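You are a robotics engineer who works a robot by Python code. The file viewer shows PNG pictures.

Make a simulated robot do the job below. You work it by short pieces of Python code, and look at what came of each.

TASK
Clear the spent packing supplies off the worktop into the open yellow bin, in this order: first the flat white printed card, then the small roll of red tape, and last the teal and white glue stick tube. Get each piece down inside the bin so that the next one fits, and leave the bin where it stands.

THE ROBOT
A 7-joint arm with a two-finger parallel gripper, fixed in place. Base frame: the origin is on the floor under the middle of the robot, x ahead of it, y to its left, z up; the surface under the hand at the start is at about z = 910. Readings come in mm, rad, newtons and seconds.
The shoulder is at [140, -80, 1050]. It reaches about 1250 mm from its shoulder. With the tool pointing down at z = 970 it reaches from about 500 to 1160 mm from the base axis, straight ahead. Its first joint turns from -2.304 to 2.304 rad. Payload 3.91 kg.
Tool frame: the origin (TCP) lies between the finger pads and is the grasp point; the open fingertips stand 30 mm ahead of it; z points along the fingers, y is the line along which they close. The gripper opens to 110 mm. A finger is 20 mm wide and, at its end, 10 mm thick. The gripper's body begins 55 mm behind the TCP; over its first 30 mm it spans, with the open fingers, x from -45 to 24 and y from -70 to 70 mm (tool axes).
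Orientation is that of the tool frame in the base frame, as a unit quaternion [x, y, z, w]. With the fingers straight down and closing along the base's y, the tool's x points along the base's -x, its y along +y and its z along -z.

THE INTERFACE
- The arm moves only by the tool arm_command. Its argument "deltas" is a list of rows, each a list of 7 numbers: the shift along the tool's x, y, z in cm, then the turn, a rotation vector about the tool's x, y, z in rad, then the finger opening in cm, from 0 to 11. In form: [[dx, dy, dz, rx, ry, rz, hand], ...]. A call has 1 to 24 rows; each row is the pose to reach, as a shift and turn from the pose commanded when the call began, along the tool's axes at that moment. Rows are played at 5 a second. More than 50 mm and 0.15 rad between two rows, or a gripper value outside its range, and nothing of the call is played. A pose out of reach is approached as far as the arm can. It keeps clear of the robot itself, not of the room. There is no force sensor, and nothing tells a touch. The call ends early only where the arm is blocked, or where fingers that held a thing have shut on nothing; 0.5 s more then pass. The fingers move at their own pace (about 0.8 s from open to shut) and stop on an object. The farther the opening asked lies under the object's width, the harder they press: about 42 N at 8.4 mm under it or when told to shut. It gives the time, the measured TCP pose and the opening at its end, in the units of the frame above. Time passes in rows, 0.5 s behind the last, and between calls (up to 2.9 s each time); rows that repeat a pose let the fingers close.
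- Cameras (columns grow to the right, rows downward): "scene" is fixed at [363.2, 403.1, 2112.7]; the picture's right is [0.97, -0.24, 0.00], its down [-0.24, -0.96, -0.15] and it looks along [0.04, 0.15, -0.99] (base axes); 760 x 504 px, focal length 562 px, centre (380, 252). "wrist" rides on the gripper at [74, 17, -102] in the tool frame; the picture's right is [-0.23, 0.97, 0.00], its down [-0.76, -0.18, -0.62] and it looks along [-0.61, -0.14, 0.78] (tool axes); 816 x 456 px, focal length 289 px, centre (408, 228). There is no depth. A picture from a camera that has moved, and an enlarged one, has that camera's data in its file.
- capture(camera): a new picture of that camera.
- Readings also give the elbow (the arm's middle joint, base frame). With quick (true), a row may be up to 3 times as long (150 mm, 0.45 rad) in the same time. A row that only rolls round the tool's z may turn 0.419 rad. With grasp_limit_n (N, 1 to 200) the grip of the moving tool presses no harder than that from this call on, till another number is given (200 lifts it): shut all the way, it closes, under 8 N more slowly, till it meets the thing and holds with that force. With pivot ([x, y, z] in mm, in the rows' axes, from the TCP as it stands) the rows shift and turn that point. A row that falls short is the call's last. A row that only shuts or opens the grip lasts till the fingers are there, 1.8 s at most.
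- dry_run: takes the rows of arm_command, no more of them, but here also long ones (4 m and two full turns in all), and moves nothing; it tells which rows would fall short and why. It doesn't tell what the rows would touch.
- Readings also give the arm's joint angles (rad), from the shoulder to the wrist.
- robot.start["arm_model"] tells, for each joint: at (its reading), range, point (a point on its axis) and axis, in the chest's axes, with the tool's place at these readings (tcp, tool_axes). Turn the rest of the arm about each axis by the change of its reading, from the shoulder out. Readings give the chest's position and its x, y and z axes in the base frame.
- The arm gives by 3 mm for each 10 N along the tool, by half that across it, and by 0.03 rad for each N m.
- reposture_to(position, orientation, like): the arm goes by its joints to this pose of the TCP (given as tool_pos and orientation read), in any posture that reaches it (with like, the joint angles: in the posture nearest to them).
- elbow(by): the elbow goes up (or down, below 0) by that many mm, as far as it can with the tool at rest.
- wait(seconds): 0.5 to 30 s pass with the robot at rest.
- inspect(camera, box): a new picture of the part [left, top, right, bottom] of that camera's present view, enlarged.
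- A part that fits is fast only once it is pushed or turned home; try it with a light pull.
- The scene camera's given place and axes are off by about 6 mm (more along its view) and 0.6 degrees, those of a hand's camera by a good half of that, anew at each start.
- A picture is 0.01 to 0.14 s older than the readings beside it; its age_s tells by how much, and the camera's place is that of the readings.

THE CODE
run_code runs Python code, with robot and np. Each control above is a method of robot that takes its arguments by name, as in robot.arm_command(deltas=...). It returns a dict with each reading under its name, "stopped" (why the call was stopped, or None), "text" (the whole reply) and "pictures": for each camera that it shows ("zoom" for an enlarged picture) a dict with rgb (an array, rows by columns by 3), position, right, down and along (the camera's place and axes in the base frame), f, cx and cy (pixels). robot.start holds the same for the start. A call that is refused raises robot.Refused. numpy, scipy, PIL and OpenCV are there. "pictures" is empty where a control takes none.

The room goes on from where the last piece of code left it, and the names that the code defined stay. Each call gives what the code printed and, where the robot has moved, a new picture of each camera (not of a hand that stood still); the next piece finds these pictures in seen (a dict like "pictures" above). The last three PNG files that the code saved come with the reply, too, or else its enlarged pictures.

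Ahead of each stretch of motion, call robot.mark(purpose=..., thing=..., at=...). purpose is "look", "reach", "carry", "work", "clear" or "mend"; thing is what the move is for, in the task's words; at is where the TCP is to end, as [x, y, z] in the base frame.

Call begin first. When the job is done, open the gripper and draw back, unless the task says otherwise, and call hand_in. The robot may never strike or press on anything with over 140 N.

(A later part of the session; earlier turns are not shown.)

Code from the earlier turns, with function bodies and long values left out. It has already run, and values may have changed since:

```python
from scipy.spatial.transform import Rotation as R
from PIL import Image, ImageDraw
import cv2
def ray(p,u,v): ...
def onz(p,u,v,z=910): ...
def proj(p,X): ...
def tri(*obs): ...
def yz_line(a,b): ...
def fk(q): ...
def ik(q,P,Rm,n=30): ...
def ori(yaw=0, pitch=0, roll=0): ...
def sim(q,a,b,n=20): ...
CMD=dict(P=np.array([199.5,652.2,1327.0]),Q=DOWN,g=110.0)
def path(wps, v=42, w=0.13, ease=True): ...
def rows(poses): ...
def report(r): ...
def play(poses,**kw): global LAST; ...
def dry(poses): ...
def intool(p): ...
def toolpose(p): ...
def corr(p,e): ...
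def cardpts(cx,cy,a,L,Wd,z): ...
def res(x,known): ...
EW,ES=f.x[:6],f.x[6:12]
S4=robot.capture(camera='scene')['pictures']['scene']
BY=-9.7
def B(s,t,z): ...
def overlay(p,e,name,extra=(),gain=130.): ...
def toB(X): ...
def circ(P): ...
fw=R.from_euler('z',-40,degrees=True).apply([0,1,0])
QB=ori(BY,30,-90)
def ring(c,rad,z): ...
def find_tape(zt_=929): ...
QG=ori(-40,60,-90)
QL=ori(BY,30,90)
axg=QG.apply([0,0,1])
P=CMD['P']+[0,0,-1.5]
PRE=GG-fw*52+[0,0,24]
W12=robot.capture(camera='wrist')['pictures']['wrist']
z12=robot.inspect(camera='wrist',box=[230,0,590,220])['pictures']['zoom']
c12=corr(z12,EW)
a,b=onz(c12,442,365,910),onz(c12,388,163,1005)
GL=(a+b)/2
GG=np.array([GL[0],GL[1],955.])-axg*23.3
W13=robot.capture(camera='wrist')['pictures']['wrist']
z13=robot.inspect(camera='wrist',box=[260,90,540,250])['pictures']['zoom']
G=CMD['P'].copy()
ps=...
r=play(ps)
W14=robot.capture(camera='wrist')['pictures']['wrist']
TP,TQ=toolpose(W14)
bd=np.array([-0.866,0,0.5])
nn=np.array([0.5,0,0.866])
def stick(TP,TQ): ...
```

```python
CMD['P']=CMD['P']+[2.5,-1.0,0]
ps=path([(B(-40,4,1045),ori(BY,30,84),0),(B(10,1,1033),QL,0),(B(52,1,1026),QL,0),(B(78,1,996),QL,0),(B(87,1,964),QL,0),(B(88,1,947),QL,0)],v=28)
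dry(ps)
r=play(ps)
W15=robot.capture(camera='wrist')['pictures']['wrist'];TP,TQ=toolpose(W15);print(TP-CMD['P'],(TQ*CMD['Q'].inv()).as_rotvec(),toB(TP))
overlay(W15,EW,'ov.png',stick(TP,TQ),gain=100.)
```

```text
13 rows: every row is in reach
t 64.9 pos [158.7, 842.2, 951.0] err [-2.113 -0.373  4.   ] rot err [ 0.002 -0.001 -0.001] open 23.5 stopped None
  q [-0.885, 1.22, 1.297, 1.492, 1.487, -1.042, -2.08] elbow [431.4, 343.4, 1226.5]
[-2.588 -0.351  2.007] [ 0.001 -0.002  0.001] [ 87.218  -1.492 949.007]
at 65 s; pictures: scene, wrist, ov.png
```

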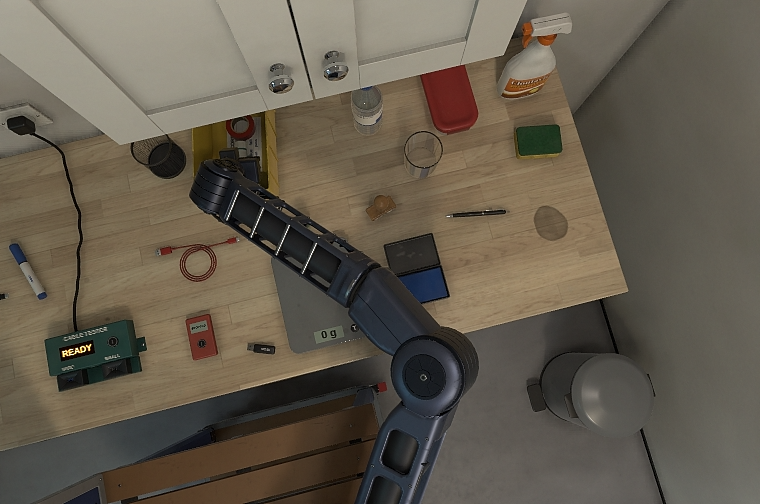

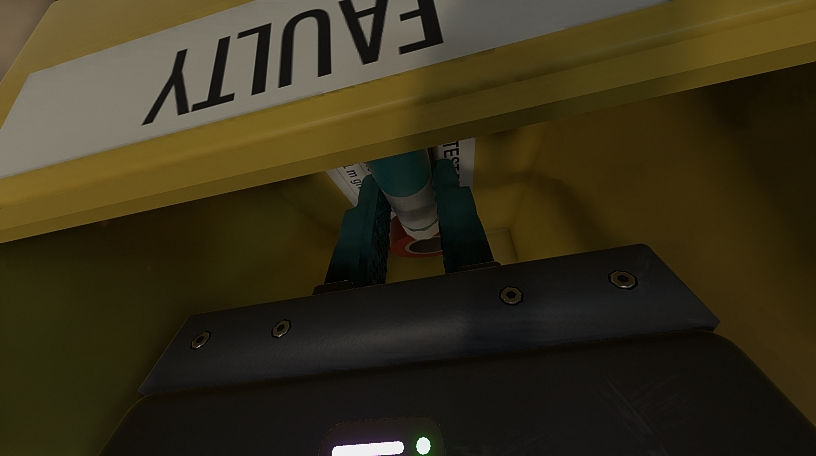

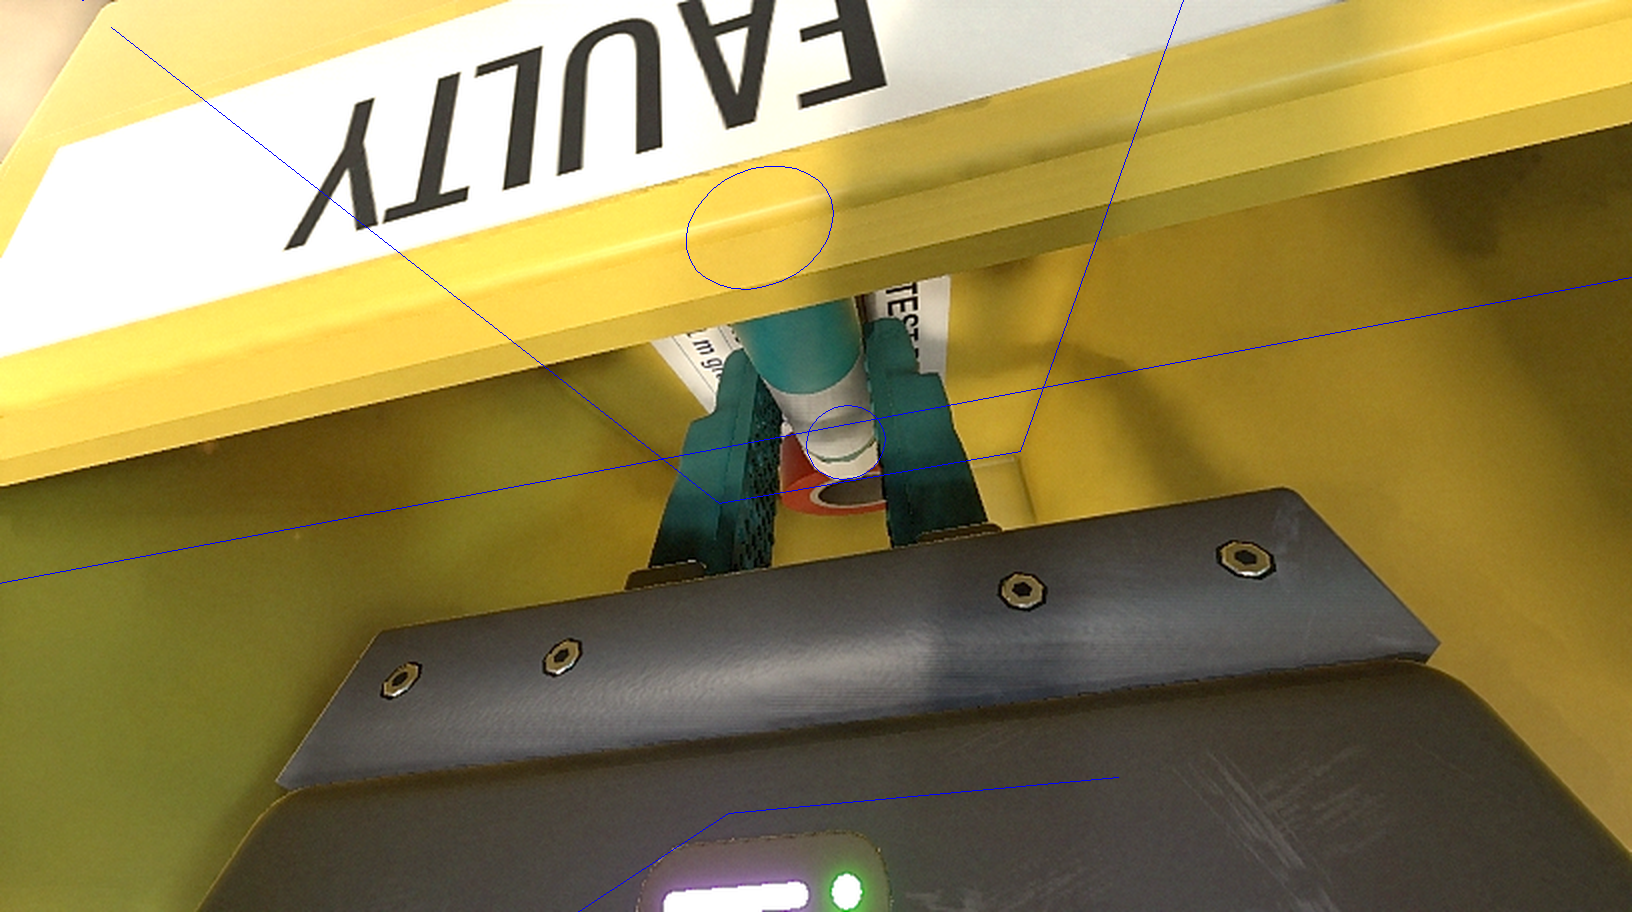

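```python
CMD['P']=CMD['P']+[-2.0,-0.3,1.0]
P=CMD['P']+[0,0,-1.7]
END=B(-130,0,1110)
robot.mark(purpose='clear',thing='teal and white glue stick tube',at=[float(x) for x in END])
ps=[(P,QL,0),(P,QL,42)]
sv=dict(CMD);CMD.update(P=P,g=42)
ps+=path([(B(86,1,975),QL,42),(B(66,1,1012),QL,46),(B(5,1,1050),QL,56),(END,QL,90)],v=36)
CMD.update(sv)
dry(ps)
r=play(ps)
zf=robot.inspect(camera='scene',box=[160,100,330,220])['pictures']['zoom']
Image.fromarray(zf['rgb']).save('final.png')
SF=robot.capture(camera='scene')['pictures']['scene']
df=np.abs(cv2.GaussianBlur(SF['rgb'].astype(float),(0,0),1)-cv2.GaussianBlur(S4['rgb'].astype(float),(0,0),1))
Image.fromarray(np.clip(df*5,0,255).astype('uint8')).save('diff.png')
```

```text
12 rows: every row is in reach
t 68.2 pos [122.7, 630.7, 1110.8] err [-0.396  2.841  0.8  ] rot err [ 0.001  0.003 -0.001] open 89.4 stopped None
  q [-0.597, 0.929, 1.578, 1.955, 1.67, -1.138, -1.888] elbow [474.9, 201.5, 1373.3]
at 68 s; pictures: scene, wrist, final.png, diff.png
```

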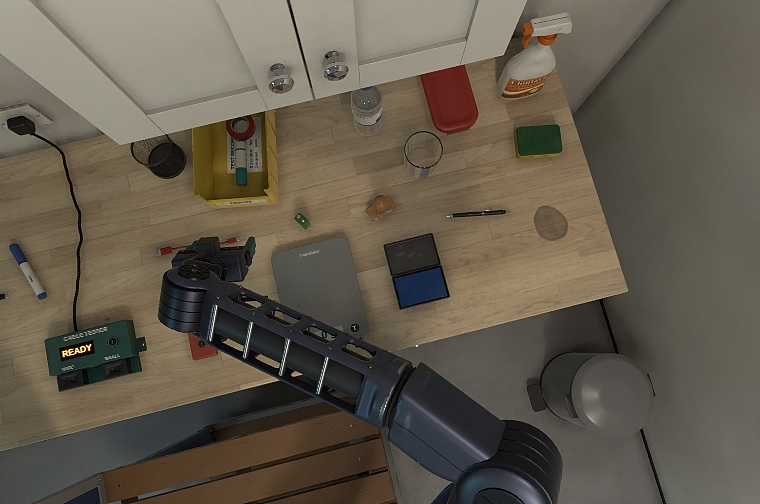

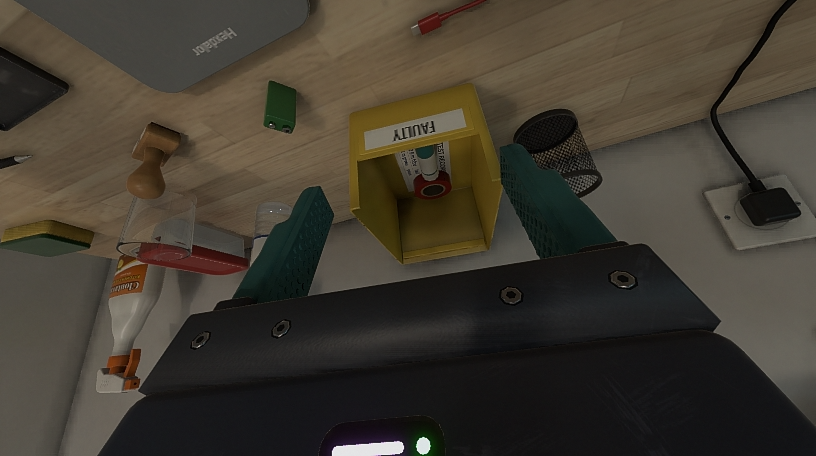

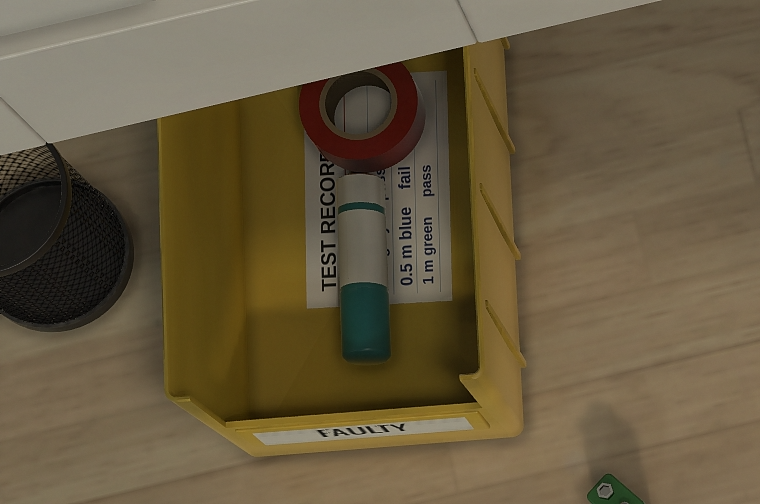

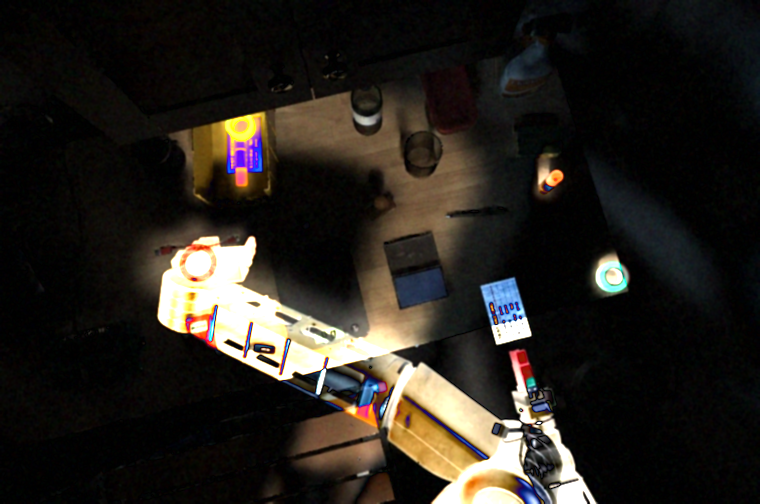

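Request:
hand_in()

```text
Handed in.
```

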